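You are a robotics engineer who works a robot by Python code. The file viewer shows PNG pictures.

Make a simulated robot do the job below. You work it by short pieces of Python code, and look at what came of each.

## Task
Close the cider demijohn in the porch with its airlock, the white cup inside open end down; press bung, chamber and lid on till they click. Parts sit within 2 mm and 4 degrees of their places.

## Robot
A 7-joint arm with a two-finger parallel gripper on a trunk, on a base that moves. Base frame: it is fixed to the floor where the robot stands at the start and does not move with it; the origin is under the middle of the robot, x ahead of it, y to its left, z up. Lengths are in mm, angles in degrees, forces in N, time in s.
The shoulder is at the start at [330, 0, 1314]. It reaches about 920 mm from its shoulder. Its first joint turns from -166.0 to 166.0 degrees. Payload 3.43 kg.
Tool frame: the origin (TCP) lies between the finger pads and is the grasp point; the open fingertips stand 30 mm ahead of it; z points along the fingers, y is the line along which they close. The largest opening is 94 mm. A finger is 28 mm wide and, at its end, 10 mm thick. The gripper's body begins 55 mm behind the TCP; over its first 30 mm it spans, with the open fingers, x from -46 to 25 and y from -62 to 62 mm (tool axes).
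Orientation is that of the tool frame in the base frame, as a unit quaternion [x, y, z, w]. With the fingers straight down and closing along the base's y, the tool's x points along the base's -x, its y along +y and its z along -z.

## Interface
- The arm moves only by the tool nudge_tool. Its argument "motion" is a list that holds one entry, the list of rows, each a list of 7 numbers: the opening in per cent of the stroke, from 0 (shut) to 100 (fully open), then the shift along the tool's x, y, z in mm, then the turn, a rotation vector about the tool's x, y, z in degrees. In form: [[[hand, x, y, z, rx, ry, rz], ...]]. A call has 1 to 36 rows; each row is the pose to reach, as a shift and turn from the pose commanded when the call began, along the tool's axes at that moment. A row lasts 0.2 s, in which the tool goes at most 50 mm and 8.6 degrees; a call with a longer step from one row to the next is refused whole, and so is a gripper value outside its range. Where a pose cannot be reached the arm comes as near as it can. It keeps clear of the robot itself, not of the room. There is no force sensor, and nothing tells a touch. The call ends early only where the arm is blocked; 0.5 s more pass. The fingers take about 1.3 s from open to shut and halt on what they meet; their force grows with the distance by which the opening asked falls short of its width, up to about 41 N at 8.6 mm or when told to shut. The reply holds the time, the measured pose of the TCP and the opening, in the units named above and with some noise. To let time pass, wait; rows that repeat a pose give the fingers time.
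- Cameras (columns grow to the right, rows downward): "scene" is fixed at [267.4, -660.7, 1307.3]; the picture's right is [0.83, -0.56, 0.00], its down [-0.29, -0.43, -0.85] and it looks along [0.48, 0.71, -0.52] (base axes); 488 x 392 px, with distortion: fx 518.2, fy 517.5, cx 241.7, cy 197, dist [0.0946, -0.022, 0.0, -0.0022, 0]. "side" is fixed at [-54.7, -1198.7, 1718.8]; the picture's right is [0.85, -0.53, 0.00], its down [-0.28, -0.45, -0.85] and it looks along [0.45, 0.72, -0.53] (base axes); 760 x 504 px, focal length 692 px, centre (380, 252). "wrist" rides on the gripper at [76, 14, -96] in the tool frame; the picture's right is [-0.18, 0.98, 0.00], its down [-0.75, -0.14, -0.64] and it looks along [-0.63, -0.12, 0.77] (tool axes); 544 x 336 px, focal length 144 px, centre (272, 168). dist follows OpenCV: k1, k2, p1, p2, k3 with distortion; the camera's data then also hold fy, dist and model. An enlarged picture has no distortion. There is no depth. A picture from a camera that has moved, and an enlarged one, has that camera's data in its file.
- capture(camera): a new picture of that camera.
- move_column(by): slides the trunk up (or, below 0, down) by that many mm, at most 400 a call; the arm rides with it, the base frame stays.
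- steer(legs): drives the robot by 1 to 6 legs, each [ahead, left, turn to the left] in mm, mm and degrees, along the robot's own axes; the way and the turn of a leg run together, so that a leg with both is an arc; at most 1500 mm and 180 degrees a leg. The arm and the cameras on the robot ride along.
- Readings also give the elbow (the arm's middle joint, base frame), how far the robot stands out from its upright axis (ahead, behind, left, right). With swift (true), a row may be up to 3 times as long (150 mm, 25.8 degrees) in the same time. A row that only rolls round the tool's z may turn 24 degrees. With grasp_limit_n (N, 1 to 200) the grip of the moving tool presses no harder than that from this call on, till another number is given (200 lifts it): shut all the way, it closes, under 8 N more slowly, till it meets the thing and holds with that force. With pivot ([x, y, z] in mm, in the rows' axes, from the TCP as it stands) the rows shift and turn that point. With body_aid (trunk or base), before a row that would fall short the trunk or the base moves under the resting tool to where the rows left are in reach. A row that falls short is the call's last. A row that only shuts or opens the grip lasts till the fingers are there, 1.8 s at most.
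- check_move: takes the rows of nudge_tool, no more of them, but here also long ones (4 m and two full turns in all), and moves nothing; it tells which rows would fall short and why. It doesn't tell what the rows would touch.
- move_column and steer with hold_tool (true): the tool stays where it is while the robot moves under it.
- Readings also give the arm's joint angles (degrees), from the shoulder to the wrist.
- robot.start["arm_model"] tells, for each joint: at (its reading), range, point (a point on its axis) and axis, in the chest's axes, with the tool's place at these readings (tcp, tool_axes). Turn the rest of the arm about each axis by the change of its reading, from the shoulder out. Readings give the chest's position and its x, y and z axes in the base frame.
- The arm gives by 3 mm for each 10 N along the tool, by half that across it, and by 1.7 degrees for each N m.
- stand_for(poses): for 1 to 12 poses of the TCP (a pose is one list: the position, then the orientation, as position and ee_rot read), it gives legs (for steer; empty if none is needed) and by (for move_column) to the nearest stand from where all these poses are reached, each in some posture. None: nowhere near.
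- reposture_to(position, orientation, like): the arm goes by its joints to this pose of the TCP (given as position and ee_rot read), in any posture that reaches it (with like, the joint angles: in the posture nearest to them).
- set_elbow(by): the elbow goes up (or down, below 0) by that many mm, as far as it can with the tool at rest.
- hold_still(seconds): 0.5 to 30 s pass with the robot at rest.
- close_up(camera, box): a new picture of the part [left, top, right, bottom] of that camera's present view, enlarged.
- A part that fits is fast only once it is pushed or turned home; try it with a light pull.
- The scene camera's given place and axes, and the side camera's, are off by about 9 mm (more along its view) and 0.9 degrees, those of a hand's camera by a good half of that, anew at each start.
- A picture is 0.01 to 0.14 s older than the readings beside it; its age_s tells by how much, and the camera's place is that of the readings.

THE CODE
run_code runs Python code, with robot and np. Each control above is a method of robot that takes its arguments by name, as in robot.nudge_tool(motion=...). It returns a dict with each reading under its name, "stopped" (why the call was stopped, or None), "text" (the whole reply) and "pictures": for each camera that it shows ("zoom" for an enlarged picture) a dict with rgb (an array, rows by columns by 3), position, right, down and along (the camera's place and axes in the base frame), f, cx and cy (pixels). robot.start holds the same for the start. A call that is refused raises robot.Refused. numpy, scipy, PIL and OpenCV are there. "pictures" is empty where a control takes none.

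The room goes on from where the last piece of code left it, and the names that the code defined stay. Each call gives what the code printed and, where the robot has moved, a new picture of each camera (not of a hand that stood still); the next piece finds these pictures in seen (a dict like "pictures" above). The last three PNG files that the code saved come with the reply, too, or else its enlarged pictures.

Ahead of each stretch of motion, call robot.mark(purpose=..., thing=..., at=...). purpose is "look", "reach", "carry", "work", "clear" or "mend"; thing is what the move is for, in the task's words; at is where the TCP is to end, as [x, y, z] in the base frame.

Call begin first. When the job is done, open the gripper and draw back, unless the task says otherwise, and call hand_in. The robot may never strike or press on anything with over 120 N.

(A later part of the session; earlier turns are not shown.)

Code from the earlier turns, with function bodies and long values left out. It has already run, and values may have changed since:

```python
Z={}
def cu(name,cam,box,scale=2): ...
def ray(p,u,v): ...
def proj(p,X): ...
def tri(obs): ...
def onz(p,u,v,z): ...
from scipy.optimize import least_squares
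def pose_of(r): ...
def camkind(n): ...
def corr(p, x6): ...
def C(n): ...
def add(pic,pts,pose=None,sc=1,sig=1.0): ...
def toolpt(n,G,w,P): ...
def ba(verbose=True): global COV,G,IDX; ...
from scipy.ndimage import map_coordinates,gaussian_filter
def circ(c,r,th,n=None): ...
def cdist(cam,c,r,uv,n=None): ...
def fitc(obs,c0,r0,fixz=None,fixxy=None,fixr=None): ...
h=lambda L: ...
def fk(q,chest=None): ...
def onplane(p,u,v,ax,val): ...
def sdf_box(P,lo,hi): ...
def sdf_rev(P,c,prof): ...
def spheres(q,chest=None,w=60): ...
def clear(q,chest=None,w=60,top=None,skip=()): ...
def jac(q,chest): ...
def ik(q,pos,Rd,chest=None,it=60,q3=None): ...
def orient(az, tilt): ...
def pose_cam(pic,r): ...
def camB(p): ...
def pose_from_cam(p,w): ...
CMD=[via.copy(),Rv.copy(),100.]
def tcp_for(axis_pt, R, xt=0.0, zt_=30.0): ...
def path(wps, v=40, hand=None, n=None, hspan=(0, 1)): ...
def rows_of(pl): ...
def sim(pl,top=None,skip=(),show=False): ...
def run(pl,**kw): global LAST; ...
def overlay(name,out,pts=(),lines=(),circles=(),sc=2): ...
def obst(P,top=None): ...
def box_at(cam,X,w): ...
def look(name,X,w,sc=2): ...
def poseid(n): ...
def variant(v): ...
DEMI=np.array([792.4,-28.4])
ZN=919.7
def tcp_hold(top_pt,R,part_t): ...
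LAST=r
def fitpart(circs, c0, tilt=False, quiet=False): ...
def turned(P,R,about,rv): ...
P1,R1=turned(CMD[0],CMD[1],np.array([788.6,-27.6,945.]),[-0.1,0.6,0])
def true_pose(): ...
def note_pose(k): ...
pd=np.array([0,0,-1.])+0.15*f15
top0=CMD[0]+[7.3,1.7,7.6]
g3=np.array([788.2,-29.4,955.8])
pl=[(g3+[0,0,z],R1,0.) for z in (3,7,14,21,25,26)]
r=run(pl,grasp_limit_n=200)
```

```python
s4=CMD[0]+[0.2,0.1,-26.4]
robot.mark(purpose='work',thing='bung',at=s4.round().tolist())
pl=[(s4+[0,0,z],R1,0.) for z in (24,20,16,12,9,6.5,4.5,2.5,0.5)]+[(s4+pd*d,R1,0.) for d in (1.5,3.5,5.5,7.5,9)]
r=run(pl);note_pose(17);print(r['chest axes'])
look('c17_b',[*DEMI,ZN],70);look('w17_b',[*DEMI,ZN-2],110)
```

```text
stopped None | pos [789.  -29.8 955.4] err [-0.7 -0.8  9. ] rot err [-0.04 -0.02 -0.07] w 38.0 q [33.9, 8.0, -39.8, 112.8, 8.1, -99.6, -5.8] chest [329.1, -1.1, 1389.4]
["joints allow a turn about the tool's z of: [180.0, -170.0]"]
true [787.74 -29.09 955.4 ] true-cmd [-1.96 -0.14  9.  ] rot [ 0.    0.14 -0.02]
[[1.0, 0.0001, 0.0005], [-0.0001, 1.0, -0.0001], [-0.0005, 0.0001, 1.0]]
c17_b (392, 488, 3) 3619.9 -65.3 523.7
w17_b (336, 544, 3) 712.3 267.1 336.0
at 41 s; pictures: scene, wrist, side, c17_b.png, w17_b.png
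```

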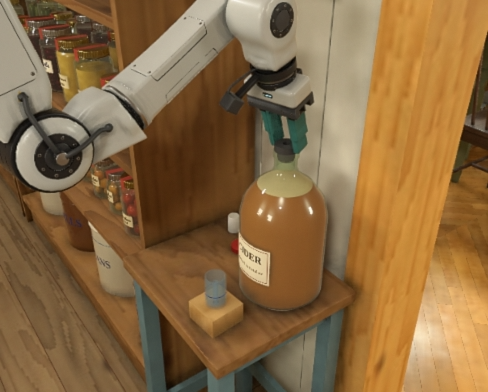

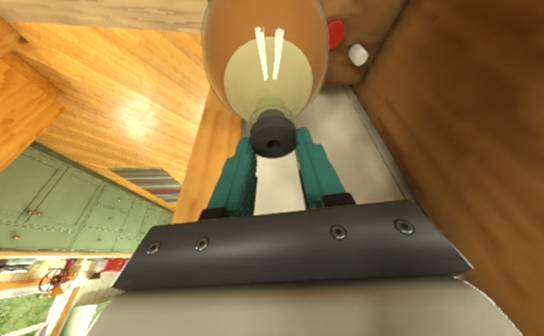

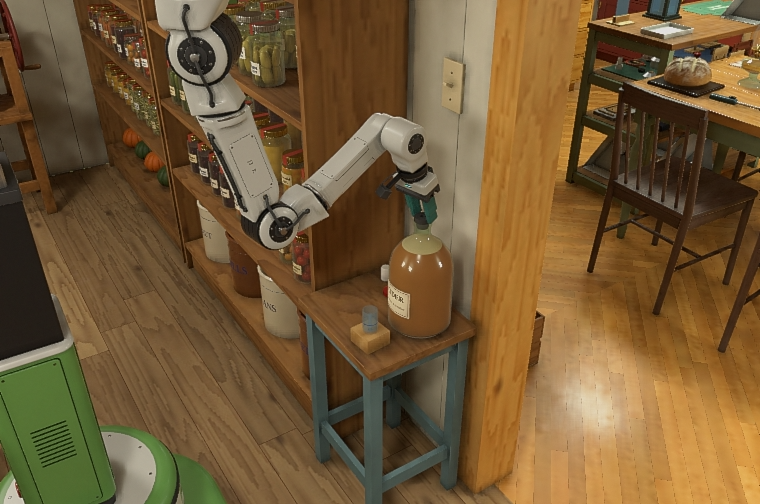

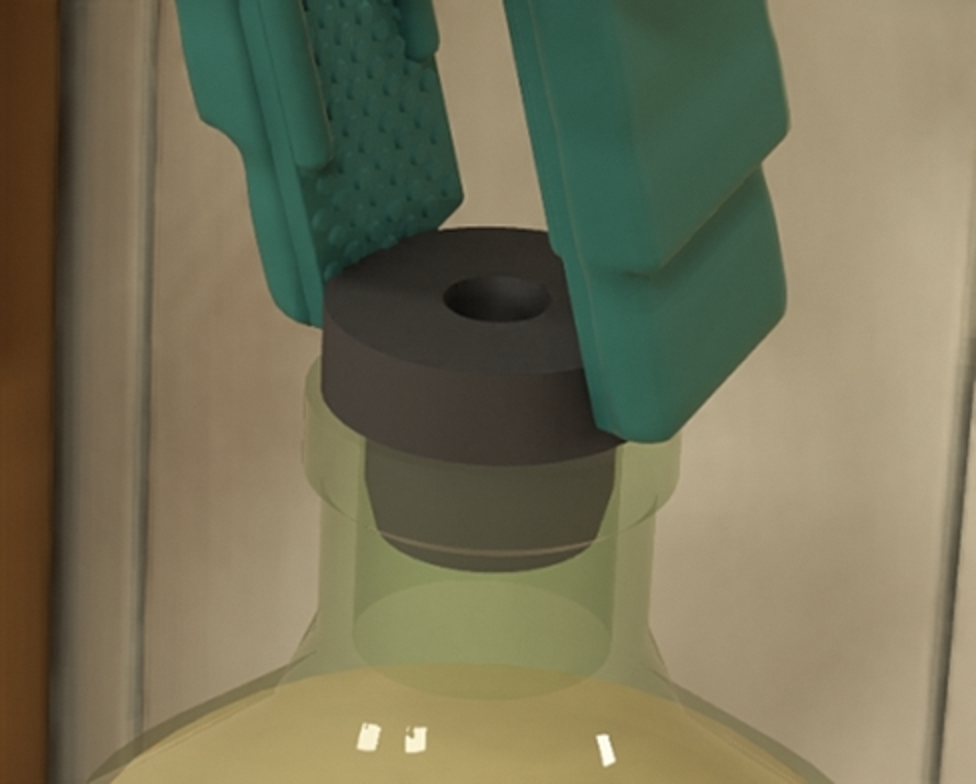

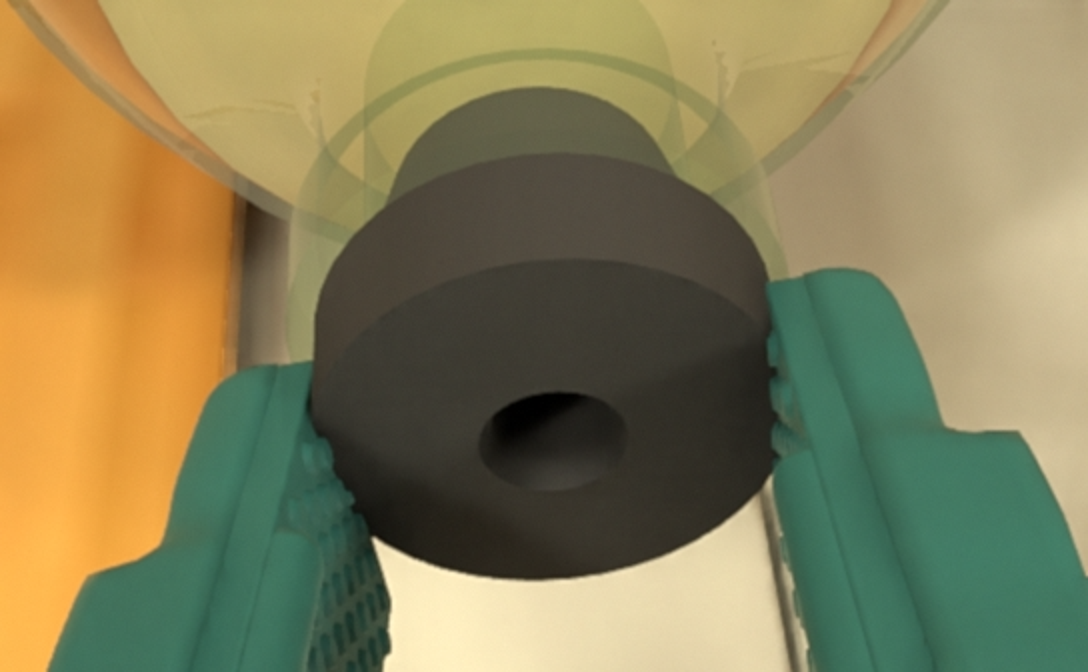

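```python
robot.mark(purpose='work',thing='bung',at=(s4+[0,0,3]).round().tolist())
s5=np.array([788.0,-29.1,955.4])
pl=[(s5+pd*d,R1,0.) for d in (6.5,4,2.5,1.5)]
r=run(pl)
pl=[(s5+[0,0,z],R1,0.) for z in (-1,-0.3,0.5,1.3,2.2,3)]
r=run(pl,grasp_limit_n=2);note_pose(18);print(r['chest axes'])
look('c18_b',[*DEMI,ZN],70);look('w18_b',[*DEMI,ZN-2],110)
```

```text
stopped None | pos [788.8 -29.7 955.5] err [ 0.6 -0.7  1.6] rot err [-0.23 -0.16 -0.22] w 38.0 q [33.9, 7.8, -39.7, 113.1, 7.8, -99.5, -5.8] chest [329.2, -0.8, 1387.9]
["joints allow a turn about the tool's z of: [180.0, -170.0]"]
stopped None | pos [788.  -28.7 957.8] err [ 0.   0.4 -0.6] rot err [ 0.2   0.15 -0.27] w 38.6 q [33.8, 7.9, -39.6, 113.3, 8.1, -100.1, -5.6] chest [329.2, -0.8, 1388.0]
["joints allow a turn about the tool's z of: [180.0, -170.0]"]
true [788.42 -29.52 956.4 ] true-cmd [ 0.42 -0.42 -2.  ] rot [ 0.18  0.27 -0.15]
[[1.0, 0.0, -0.0002], [0.0, 1.0, 0.0], [0.0002, 0.0, 1.0]]
c18_b (392, 488, 3) 3619.9 -65.3 523.7
w18_b (336, 544, 3) 712.3 267.1 340.9
at 44 s; pictures: scene, wrist, side, c18_b.png, w18_b.png
```

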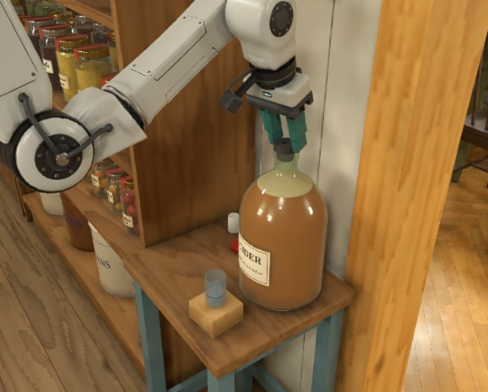

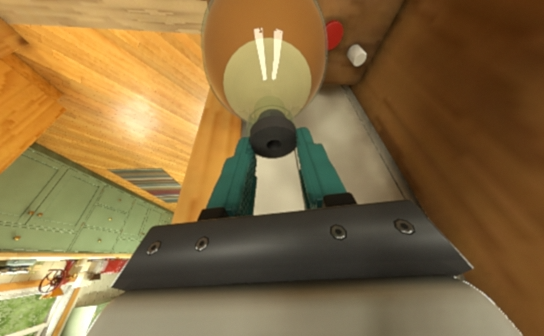

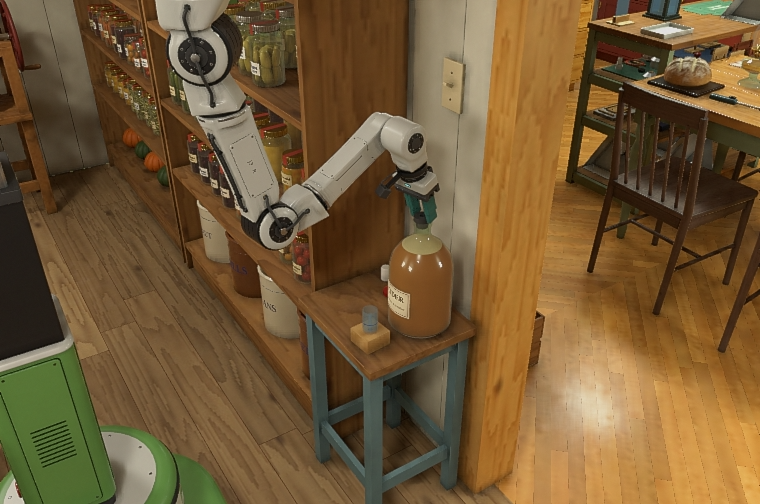

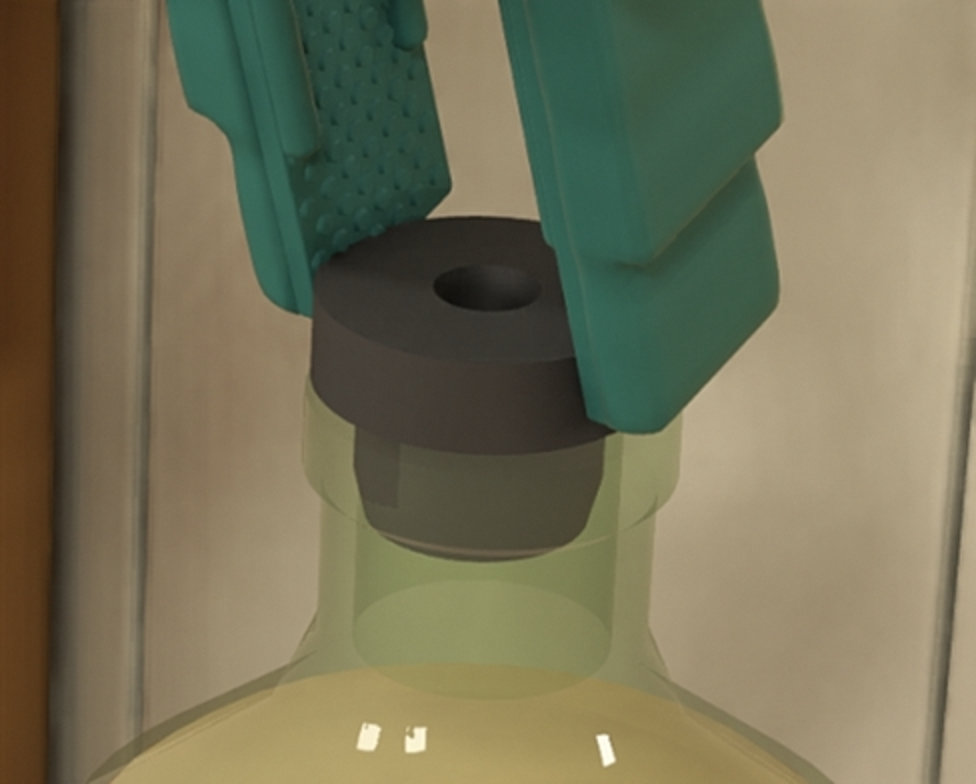

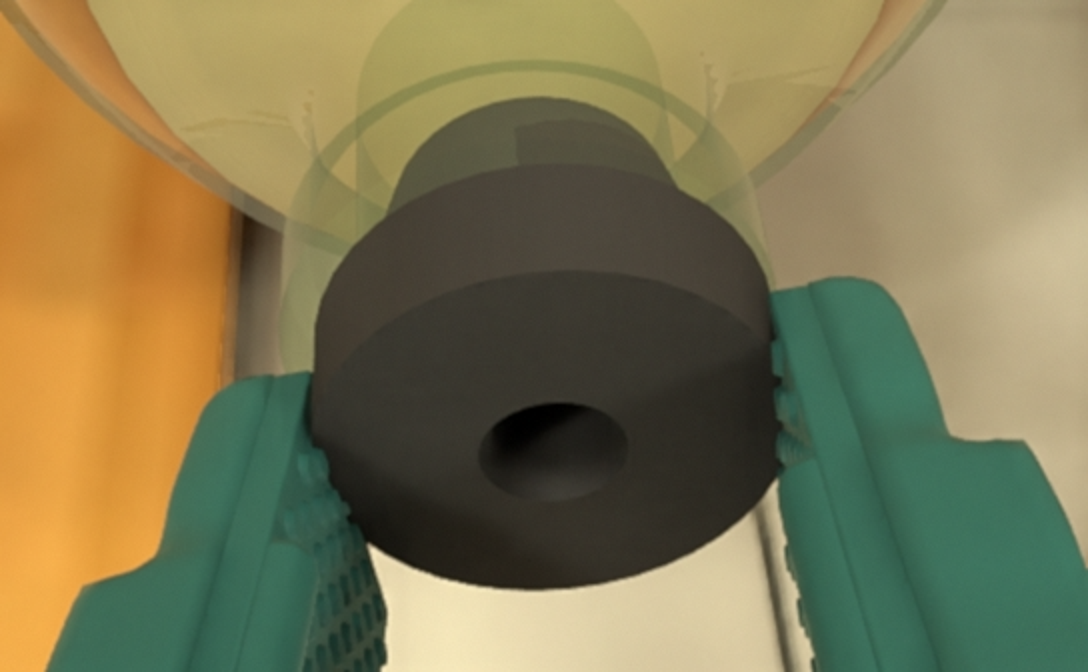

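```python
robot.mark(purpose='work',thing='bung',at=CMD[0].round().tolist())
r=run([(CMD[0],R1,49.)],grasp_limit_n=200);note_pose(19);print(r['chest axes'])
look('c19_b',[*DEMI,ZN],70);look('w19_b',[*DEMI,ZN-2],110)
```

```text
stopped None | pos [788.6 -28.4 957.2] err [ 0.6  0.7 -1.2] rot err [ 0.18  0.14 -0.16] w 45.5 q [33.7, 8.0, -39.6, 113.4, 8.2, -100.2, -5.5] chest [329.2, -0.8, 1388.0]
["joints allow a turn about the tool's z of: [180.0, -170.0]"]
true [787.88 -29.38 958.17] true-cmd [-0.12 -0.28 -0.23] rot [ 0.13  0.23 -0.21]
[[1.0, 0.0, -0.0002], [0.0, 1.0, 0.0], [0.0002, 0.0, 1.0]]
c19_b (392, 488, 3) 3619.9 -65.3 523.7
w19_b (336, 544, 3) 712.3 267.1 345.9
at 45 s; pictures: scene, wrist, side, c19_b.png, w19_b.png
```

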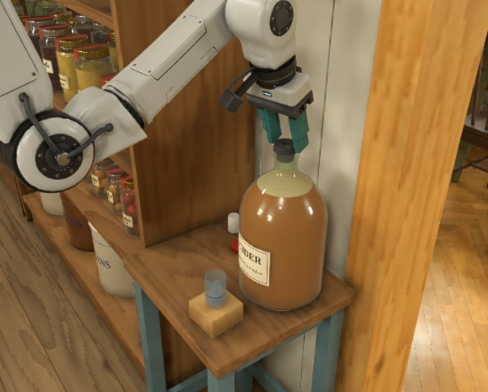

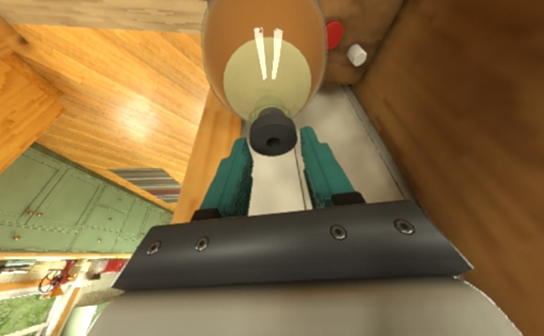

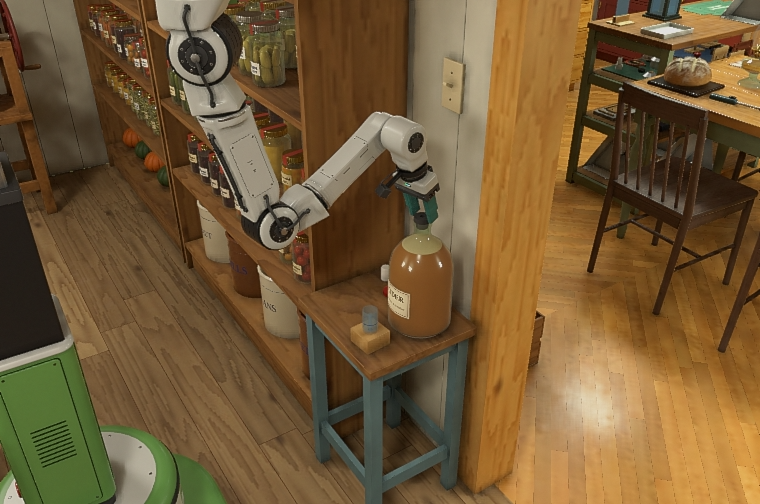

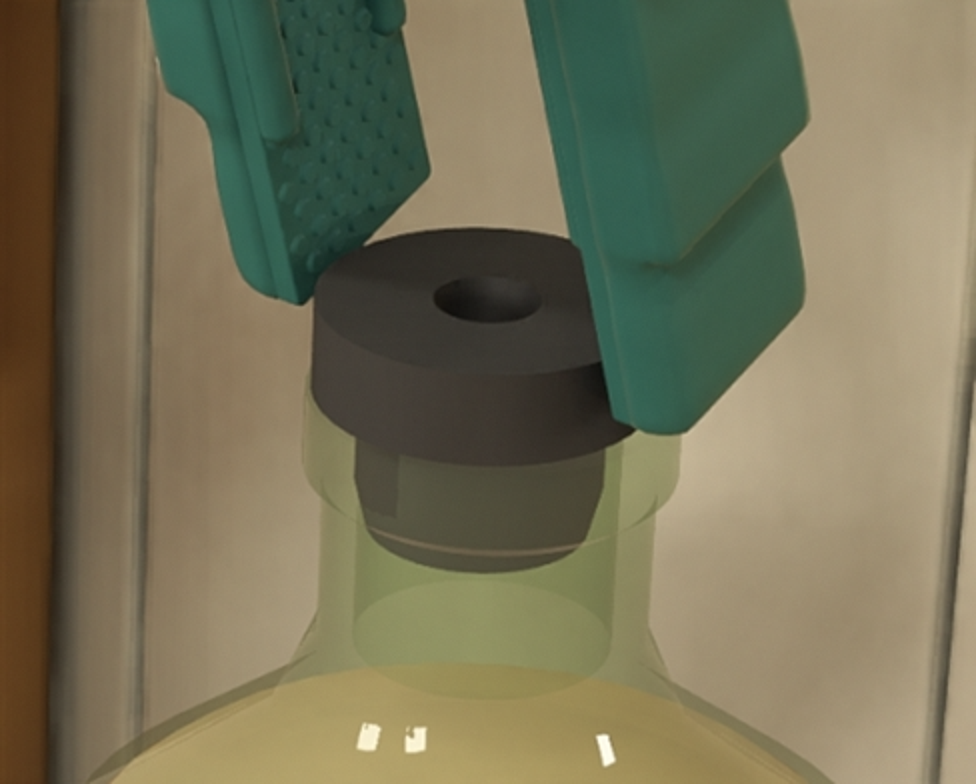

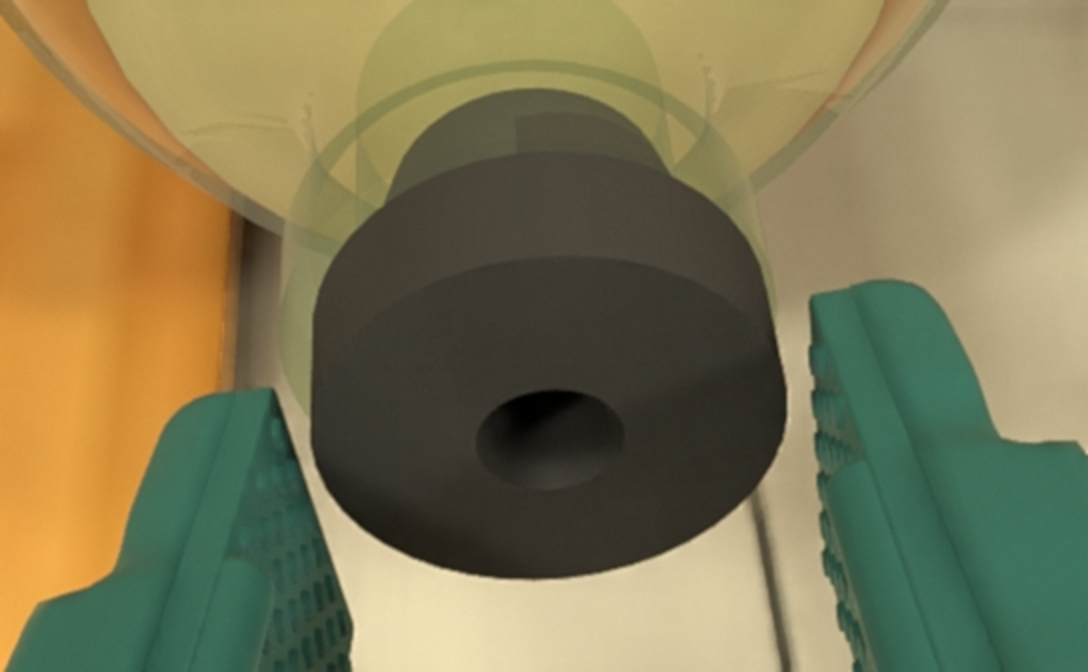

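```python
def edge_at(img,p0,p1,n=None,w=3):
    # sub-pixel place of the strongest edge between p0 and p1 (2x picture coords)
    p0=np.array(p0,float)/2;p1=np.array(p1,float)/2;L=np.linalg.norm(p1-p0);d=(p1-p0)/L;nn=np.array([-d[1],d[0]])
    s=np.arange(0,L,.1);pr=0
    for k in np.arange(-w,w+.1,1):
        P=p0+s[:,None]*d+k*nn-.5
        pr=pr+np.stack([map_coordinates(img[...,c].astype(float),[P[:,1],P[:,0]],order=1) for c in range(3)],1)
    g=np.linalg.norm(np.gradient(gaussian_filter(pr,(7,0)),axis=0),axis=1);i=np.argmax(g);m=(np.abs(s-s[i])<2)&(g>.4*g[i])
    return 2*(p0+d*np.sum(s[m]*g[m])/g[m].sum())
for n in ['c7_b','c8_b','c10_b','c11_b','c13_b','c14_b','c15_a','c17_b','c19_b']:
    im=Z[n]['rgb'];xl=edge_at(im,(295,345),(345,345))[0];c=xl+170
    print(n,'left',round(xl,2),'plug bottom',round(edge_at(im,(c-4,560),(c-4,585))[1],2),'flange bottom',round(edge_at(im,(c,457),(c,475))[1],2),'top front',round(edge_at(im,(c+5,364),(c+5,385))[1],2),'neck L',round(edge_at(im,(310,560),(335,560),w=6)[0],2),'foam',round(edge_at(im,(470,655),(470,675),w=6)[1],2))
```

```text
c7_b left 329.65 plug bottom 574.18 flange bottom 466.89 top front 375.74 neck L 319.41 foam 663.34
c8_b left 327.85 plug bottom 574.27 flange bottom 466.92 top front 370.38 neck L 319.54 foam 663.46
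c10_b left 312.09 plug bottom 571.88 flange bottom 464.81 top front 373.74 neck L 319.49 foam 663.17
c11_b left 314.2 plug bottom 574.31 flange bottom 467.0 top front 370.01 neck L 319.72 foam 663.17
c13_b left 315.41 plug bottom 573.71 flange bottom 466.56 top front 374.81 neck L 319.49 foam 663.13
c14_b left 316.56 plug bottom 573.81 flange bottom 466.41 top front 375.44 neck L 319.75 foam 663.27
c15_a left 316.43 plug bottom 573.63 flange bottom 466.42 top front 374.65 neck L 319.65 foam 663.25
c17_b left 321.82 plug bottom 572.62 flange bottom 465.98 top front 375.25 neck L 319.54 foam 663.5
c19_b left 312.09 plug bottom 573.43 flange bottom 466.49 top front 374.26 neck L 319.67 foam 663.17
at 45 s; pictures: none, as the robot has not moved
```

```python
variant('A')
def auto_pts(name,c,r,n=None,arcs=((0,360),),step=6,rng=4,minG=2.5):
    cam=C(name);img=gaussian_filter(Z[name]['rgb'].astype(float),(.7,.7,0));H,W=img.shape[:2];out=[]
    az=np.arctan2(*(cam['position']-c)[[1,0]])   # 0 = the side nearest to the camera
    for a0,a1 in arcs:
        for a in np.arange(a0,a1+.1,step):
            th=az+np.radians(a);q=proj(cam,circ(c,r,[th-.01,th,th+.01],n));t=q[2]-q[0];t/=np.linalg.norm(t);nn=np.array([-t[1],t[0]])
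            if not(6<q[1,0]<W-6 and 6<q[1,1]<H-6): continue
            s=np.arange(-rng-1,rng+1.01,.2);pr=0
            for k in (-1.5,0,1.5):
                P=q[1]+s[:,None]*nn+k*t-.5;pr=pr+np.stack([map_coordinates(img[...,ch],[P[:,1],P[:,0]],order=1) for ch in range(3)],1)/3
            g=np.linalg.norm(np.gradient(gaussian_filter(pr,(2,0)),axis=0),axis=1)*5;g[:5]=0;g[-5:]=0;i=np.argmax(g)
            if g[i]<minG or i<=5 or i>=len(s)-6: continue
            m=(np.abs(s-s[i])<1.1);out.append(q[1]+nn*np.sum(s[m]*g[m]**2)/np.sum(g[m]**2))
    return np.array(out)
def auto_fit(name,c,r,arcs,n=None,rngs=(6,3,2),fixr=True,**k):
    c=np.array(c,float)
    for rg in rngs:
        uv=auto_pts(name,c,r,n,arcs,rng=rg,**k);cam=C(name)
        f=lambda x:np.r_[cdist(cam,np.r_[x[:2],c[2]],x[2],uv,n),(x[2]-r)*(1e3 if fixr else 1e-2)]
        s=least_squares(f,np.r_[c[:2],r],loss='cauchy',f_scale=.5,jac='3-point');c=np.r_[s.x[:2],c[2]];r=s.x[2]
    return c,r,len(uv),np.median(np.abs(s.fun))
for n in ['w7_b','w8_b','w11_b','w13_b','w14_b','w17_b','w19_b']:
    a=auto_fit(n,[792.8,-28.3,884.9],16.0,[(-100,-35),(35,100)],minG=1.2,rngs=(8,5,3,2),fixr=False)
    b=auto_fit(n,[792.8,-28.3,931],6.55,[(-100,100)],rngs=(9,5,3,2),fixr=False)
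    d=(b[0]-a[0])[:2];cam=C(n);v=a[0][:2]-cam['position'][:2];v/=np.linalg.norm(v)
    print(n,'lateral',round(d@[-v[1],v[0]],2),'along',round(d@v,2),np.round(a[1:],2),np.round(b[1:],2))
```

```text
w7_b lateral -0.43 along 0.89 [16.04 21.    0.03] [ 6.56 34.    0.04]
w8_b lateral -0.26 along 0.77 [16.03 22.    0.05] [ 6.56 34.    0.03]
w11_b lateral 0.95 along -0.61 [16.04 17.    0.07] [ 6.58 34.    0.03]
w13_b lateral 0.86 along -0.4 [15.98 19.    0.04] [ 6.54 34.    0.09]
w14_b lateral 0.95 along -0.96 [16.41 15.    0.2 ] [ 6.58 33.    0.06]
w17_b lateral 0.48 along 0.38 [16.05 17.    0.09] [ 6.55 34.    0.16]
w19_b lateral 1.21 along -0.37 [16.09 19.    0.04] [ 6.62 34.    0.06]
at 45 s; pictures: none, as the robot has not moved
```

```python
g4=np.array([788.0,-29.2,956.0])
robot.mark(purpose='mend',thing='bung',at=(g4+[0,0,26]).round().tolist())
pl=[(g4,R1,49.),(g4,R1,0.)]+[(g4+[0,0,z],R1,0.) for z in (2,7,14,21,25,26)]
r=run(pl);note_pose(20)
look('c20_b',[*DEMI,ZN+10],70);look('w20_b',[*DEMI,ZN+3],130)
```

```text
stopped None | pos [787.8 -29.3 981.6] err [-0.2 -0.1 -0.4] rot err [ 0.18  0.14 -0.16] w 37.8 q [33.1, 9.6, -39.2, 116.0, 9.2, -104.1, -4.3] chest [329.2, -0.8, 1388.0]
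["joints allow a turn about the tool's z of: [180.0, -260.0]"]
true [788.02 -28.89 982.05] true-cmd [0.02 0.31 0.05] rot [ 0.12  0.18 -0.15]
c20_b (392, 488, 3) 3619.9 -65.3 565.8
w20_b (336, 544, 3) 603.2 276.2 377.2
at 47 s; pictures: scene, wrist, side, c20_b.png, w20_b.png
```

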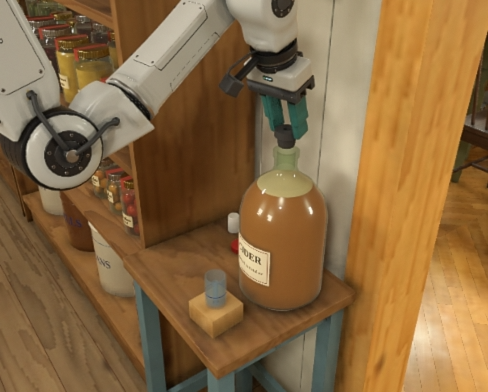

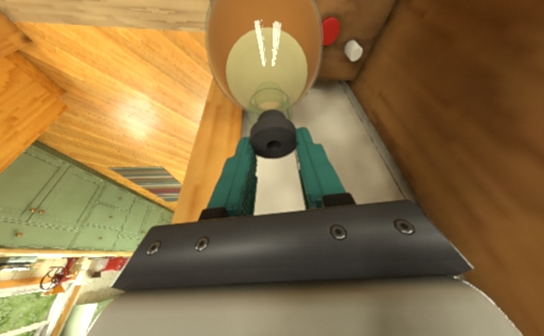

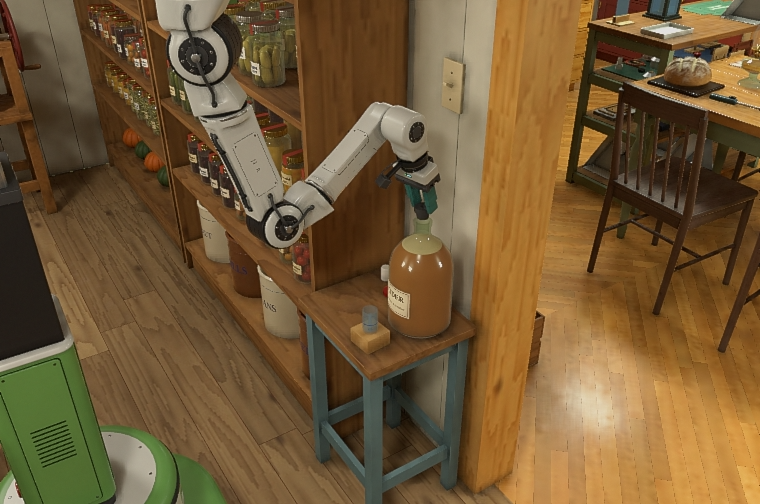

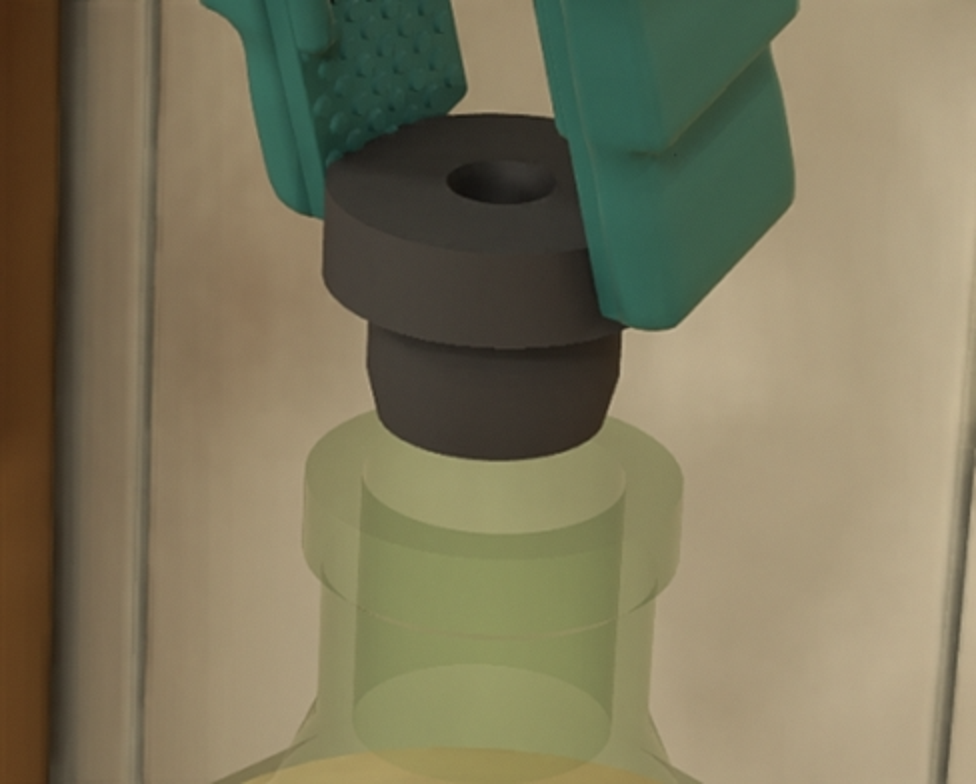

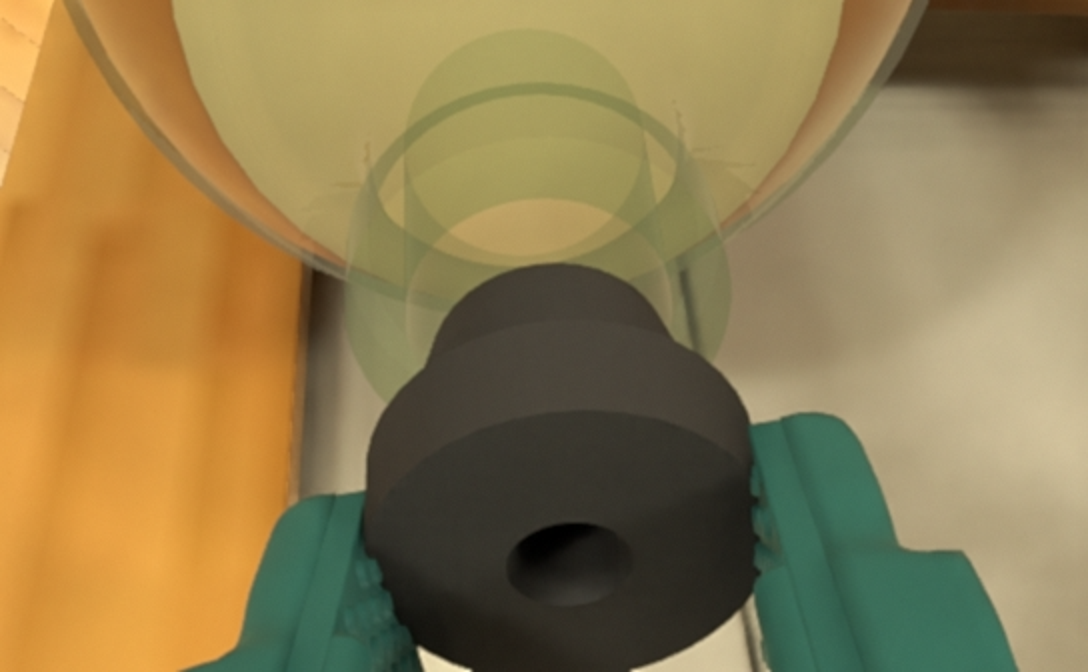

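```python
s6=CMD[0]+[0.15,-0.3,-27.2]
robot.mark(purpose='work',thing='bung',at=s6.round().tolist())
pl=[(s6+[0,0,z],R1,0.) for z in (24.5,20,16,12,9,6.5,4.5,2.5,0.5)]+[(s6+pd*d,R1,0.) for d in (1.5,3.5,5.5,7.5,9)]
r=run(pl);note_pose(21);print(r['chest axes'])
look('c21_b',[*DEMI,ZN],70);look('w21_b',[*DEMI,ZN-2],110)
def bung_check(k,cn=None,wn=None):
    variant('A')
    im=Z[cn or f'c{k}_b']['rgb'];xl=edge_at(im,(295,345),(345,345))[0];c=xl+170
    print('left',round(xl,2),'plug bottom',round(edge_at(im,(c-4,560),(c-4,585))[1],2),'flange bottom',round(edge_at(im,(c,457),(c,475))[1],2))
    n=wn or f'w{k}_b'
    a=auto_fit(n,[792.8,-28.3,884.9],16.0,[(-100,-35),(35,100)],minG=1.2,rngs=(8,5,3,2),fixr=False)
    b=auto_fit(n,[792.8,-28.3,931],6.55,[(-100,100)],rngs=(9,5,3,2),fixr=False)
    d=(b[0]-a[0])[:2];cam=C(n);v=a[0][:2]-cam['position'][:2];v/=np.linalg.norm(v)
    print('wrist lateral',round(d@[-v[1],v[0]],2),'along',round(d@v,2))
bung_check(21)
```

```text
stopped None | pos [789.  -29.1 955.6] err [-0.5  0.1  9.8] rot err [ 0.26  0.27 -0.02] w 37.8 q [33.2, 7.9, -38.8, 112.8, 8.3, -99.6, -5.9] chest [329.1, 0.2, 1388.5]
["joints allow a turn about the tool's z of: [180.0, -170.0]"]
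true [787.18 -30.08 954.7 ] true-cmd [-2.28 -0.93  8.9 ] rot [ 0.17  0.21 -0.12]
[[1.0, 0.0001, 0.0005], [-0.0001, 1.0, -0.0001], [-0.0005, 0.0001, 1.0]]
c21_b (392, 488, 3) 3619.9 -65.3 523.7
w21_b (336, 544, 3) 712.3 262.1 331.1
left 317.44 plug bottom 573.69 flange bottom 466.36
wrist lateral 0.87 along -0.11
at 50 s; pictures: scene, wrist, side, c21_b.png, w21_b.png
```

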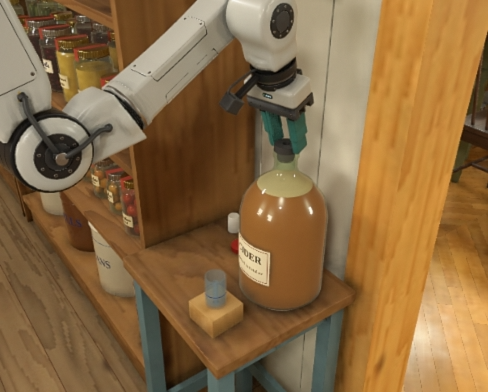

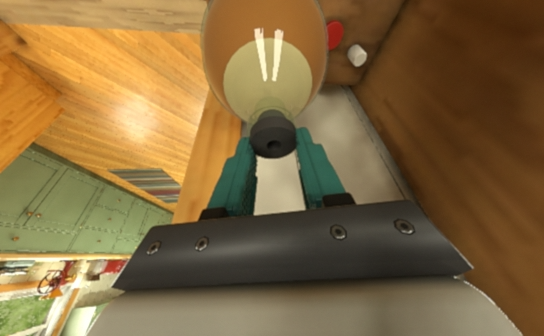

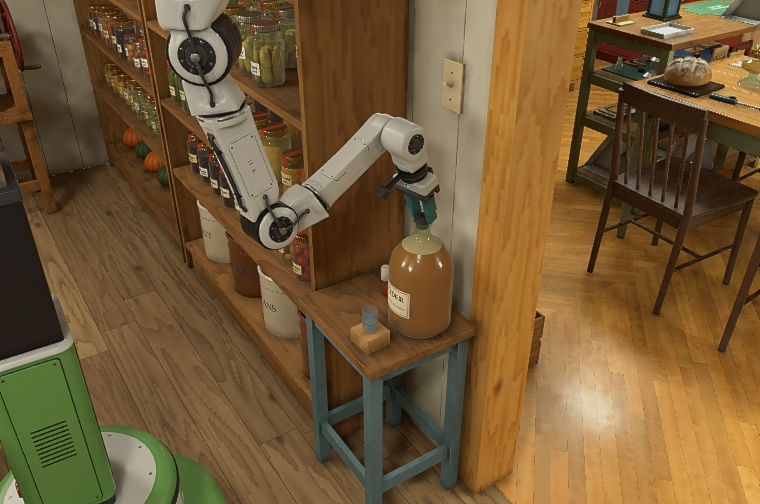

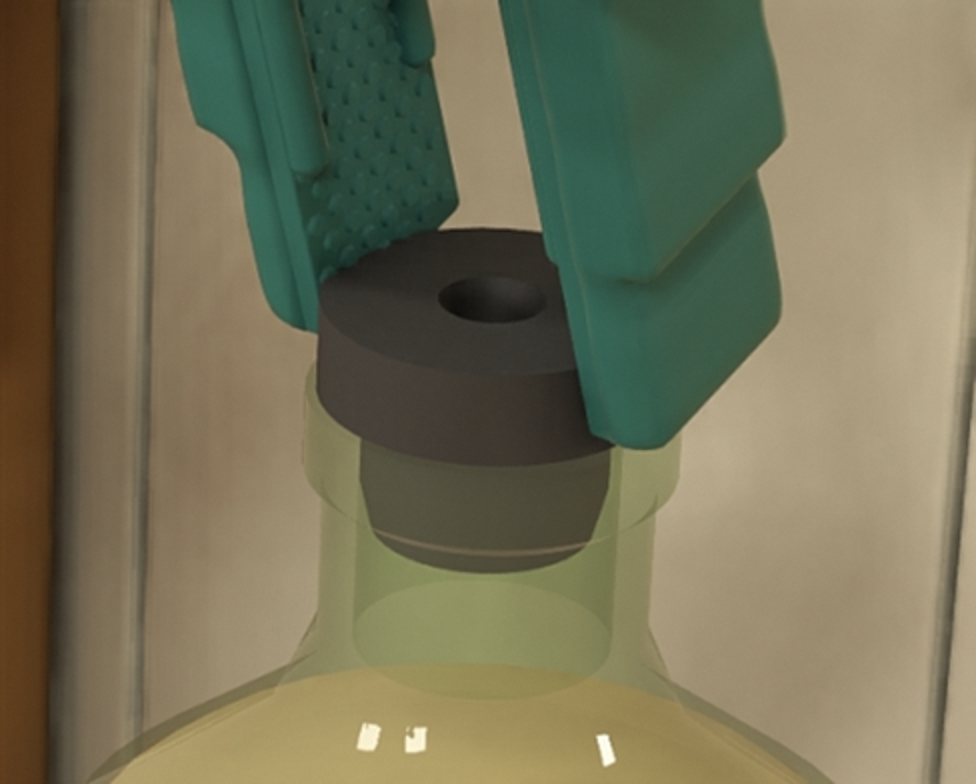

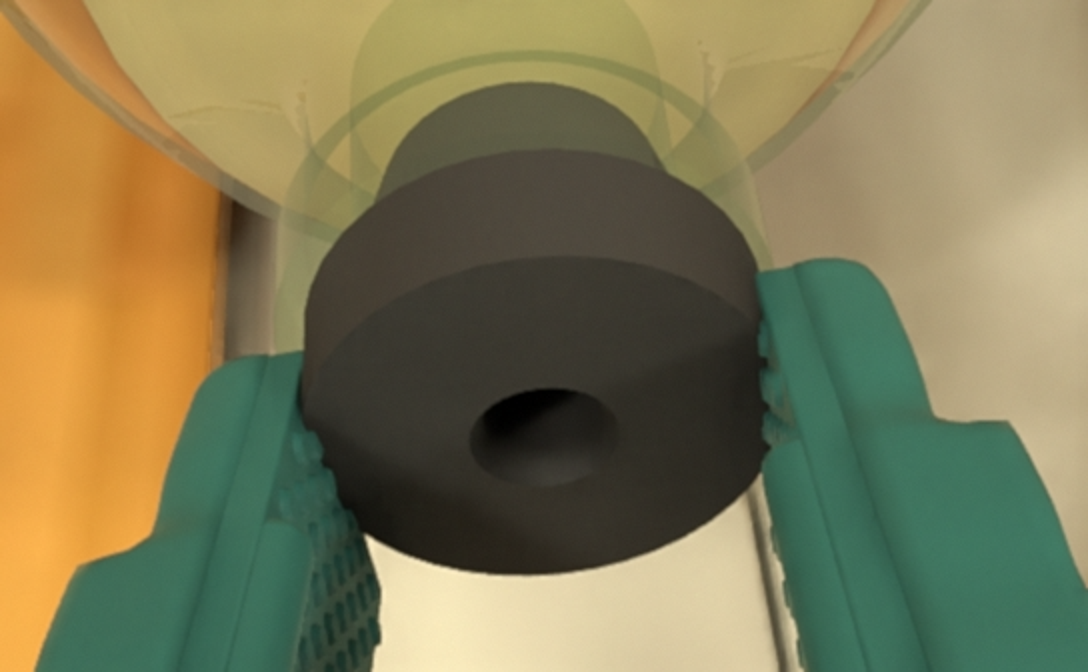

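```python
yt=R1[:,1]
robot.mark(purpose='work',thing='bung',at=s6.round().tolist())
pl=[(s6+pd*d,R1,0.) for d in (7,5,3.5,2.4,1.7,1.3)]+[(s6+pd*1.3,R1,49.),(s6-yt*1.3+[0,0,1.2],R1,49.),(s6-yt*1.3+[0,0,1.2],R1,49.)]
r=run(pl);note_pose(22)
look('c22_b',[*DEMI,ZN],70);look('w22_b',[*DEMI,ZN-2],110);bung_check(22)
r=run([(CMD[0],R1,0.)],grasp_limit_n=2);note_pose(23)
look('c23_b',[*DEMI,ZN],70);look('w23_b',[*DEMI,ZN-2],110);bung_check(23)
```

```text
stopped None | pos [789.1 -30.6 956.4] err [0.6 0.2 0.4] rot err [-0.15 -0.03 -0.09] w 45.7 q [33.2, 7.6, -38.7, 113.1, 7.8, -99.4, -6.2] chest [330.9, -1.0, 1388.8]
["joints allow a turn about the tool's z of: [180.0, -170.0]"]
true [789.37 -30.21 955.02] true-cmd [ 0.89  0.54 -0.97] rot [ 0.1  -0.31 -0.15]
c22_b (392, 488, 3) 3619.9 -65.3 523.7
w22_b (336, 544, 3) 712.3 262.1 340.9
left 317.81 plug bottom 573.51 flange bottom 466.21
wrist lateral 0.7 along -0.23
stopped None | pos [789.3 -30.5 956.6] err [0.8 0.3 0.6] rot err [-0.03 -0.13 -0.07] w 38.4 q [33.2, 7.7, -38.6, 113.1, 8.0, -99.5, -6.3] chest [331.0, -0.9, 1388.8]
["joints allow a turn about the tool's z of: [180.0, -170.0]"]
true [788.07 -31.09 954.53] true-cmd [-0.42 -0.33 -1.46] rot [ 0.13 -0.14 -0.05]
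c23_b (392, 488, 3) 3619.9 -65.3 523.7
w23_b (336, 544, 3) 712.3 257.2 331.1
left 326.77 plug bottom 574.45 flange bottom 467.0
wrist lateral -0.74 along 0.07
at 53 s; pictures: scene, wrist, side, w22_b.png, c23_b.png, w23_b.png
```

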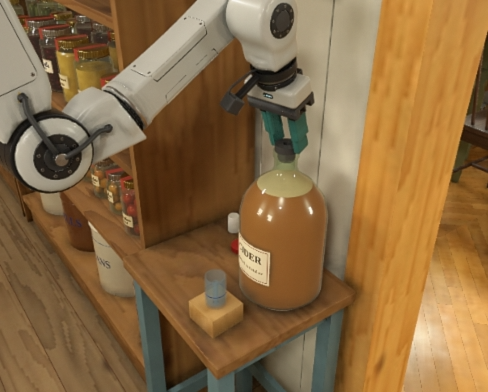

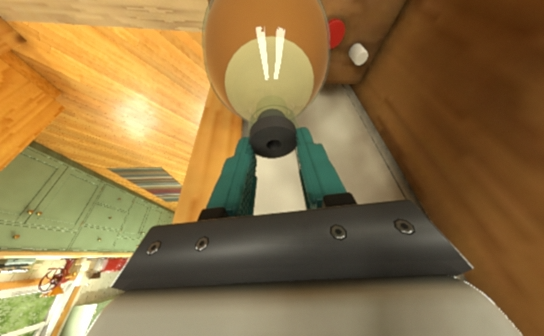

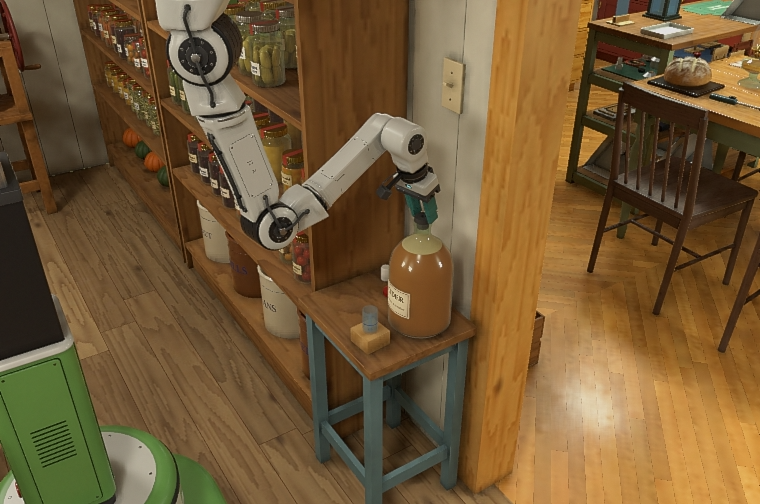

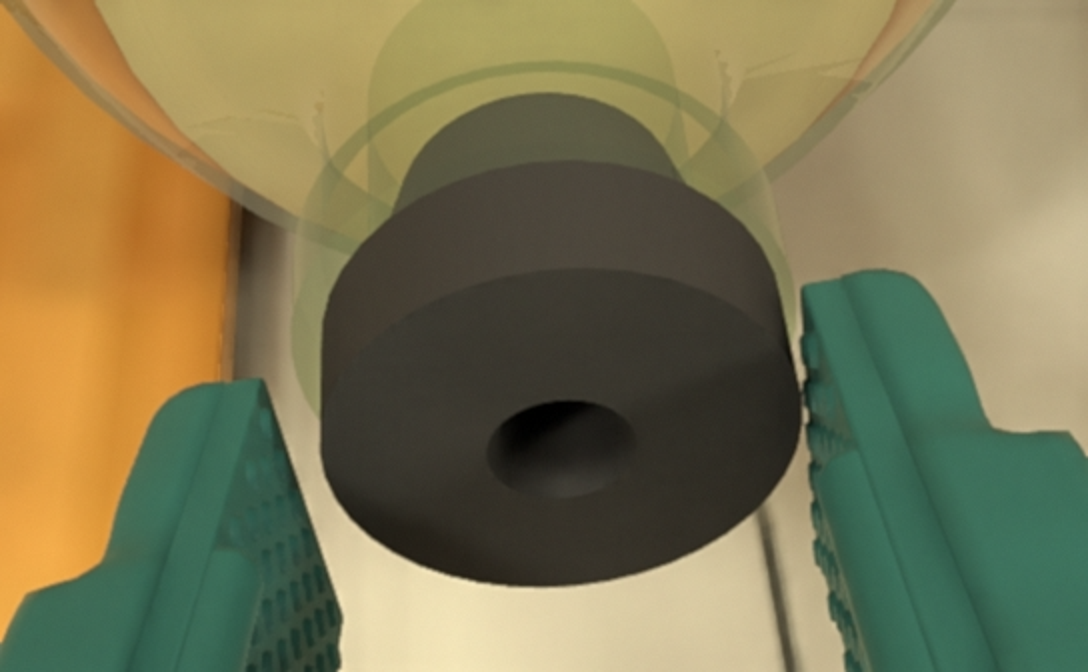

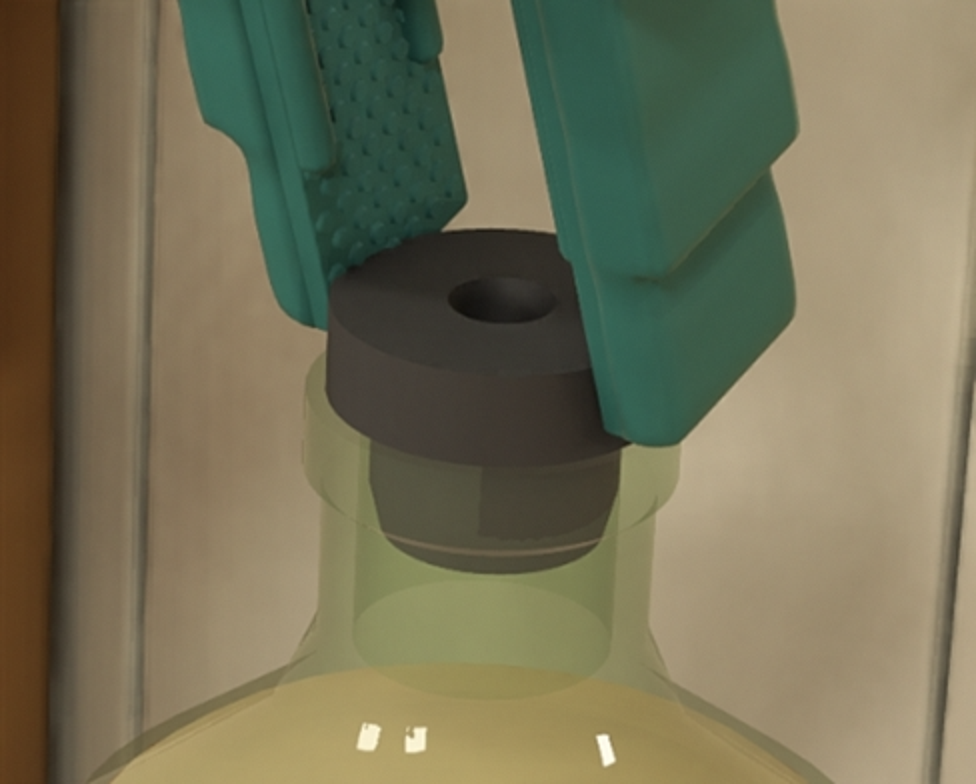

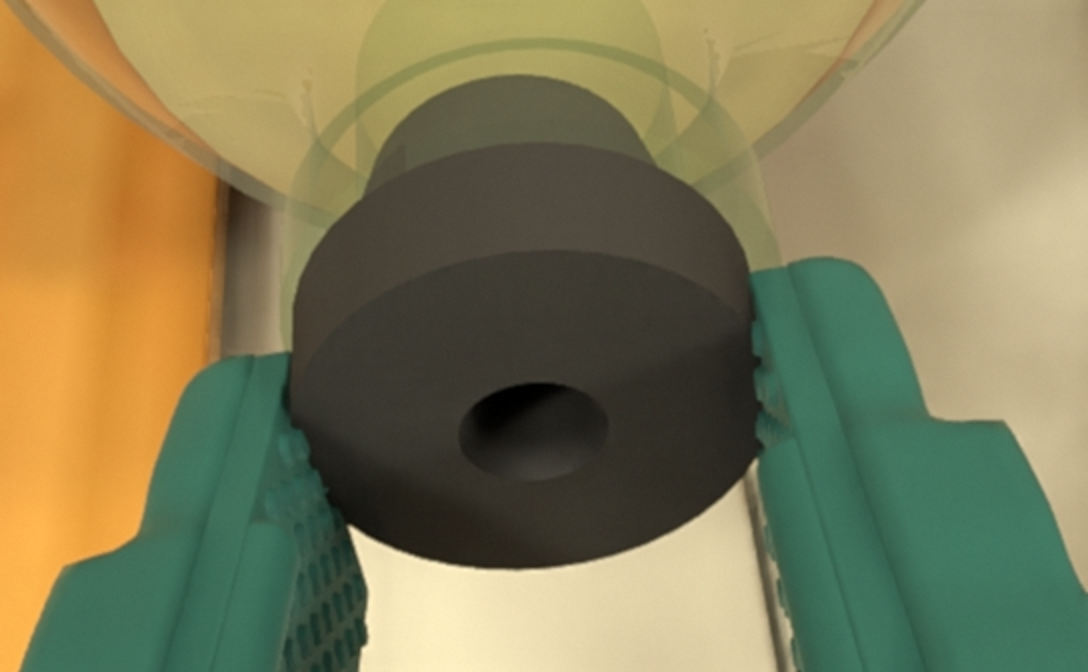

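```python
robot.mark(purpose='work',thing='bung',at=CMD[0].round().tolist())
r=run([(CMD[0],R1,49.)],grasp_limit_n=200);note_pose(24)
look('c24_b',[*DEMI,ZN],70);look('w24_b',[*DEMI,ZN-2],110);bung_check(24)
look('c24_z',[*DEMI,ZN-3],45)
```

```text
stopped None | pos [788.8 -32.  956. ] err [ 0.3 -1.2  0. ] rot err [ 0.2  -0.1  -0.03] w 46.1 q [33.3, 7.7, -38.6, 113.0, 8.0, -99.6, -6.3] chest [330.9, -1.0, 1388.8]
["joints allow a turn about the tool's z of: [180.0, -170.0]"]
true [787.92 -32.65 955.69] true-cmd [-0.57 -1.89 -0.31] rot [ 0.1  -0.01 -0.06]
c24_b (392, 488, 3) 3619.9 -65.3 523.7
w24_b (336, 544, 3) 712.3 252.2 336.0
left 327.4 plug bottom 577.52 flange bottom 469.89
wrist lateral -0.81 along 0.28
c24_z (392, 488, 3) 5627.2 -241.9 695.1
at 54 s; pictures: scene, wrist, side, c24_b.png, w24_b.png, c24_z.png
```

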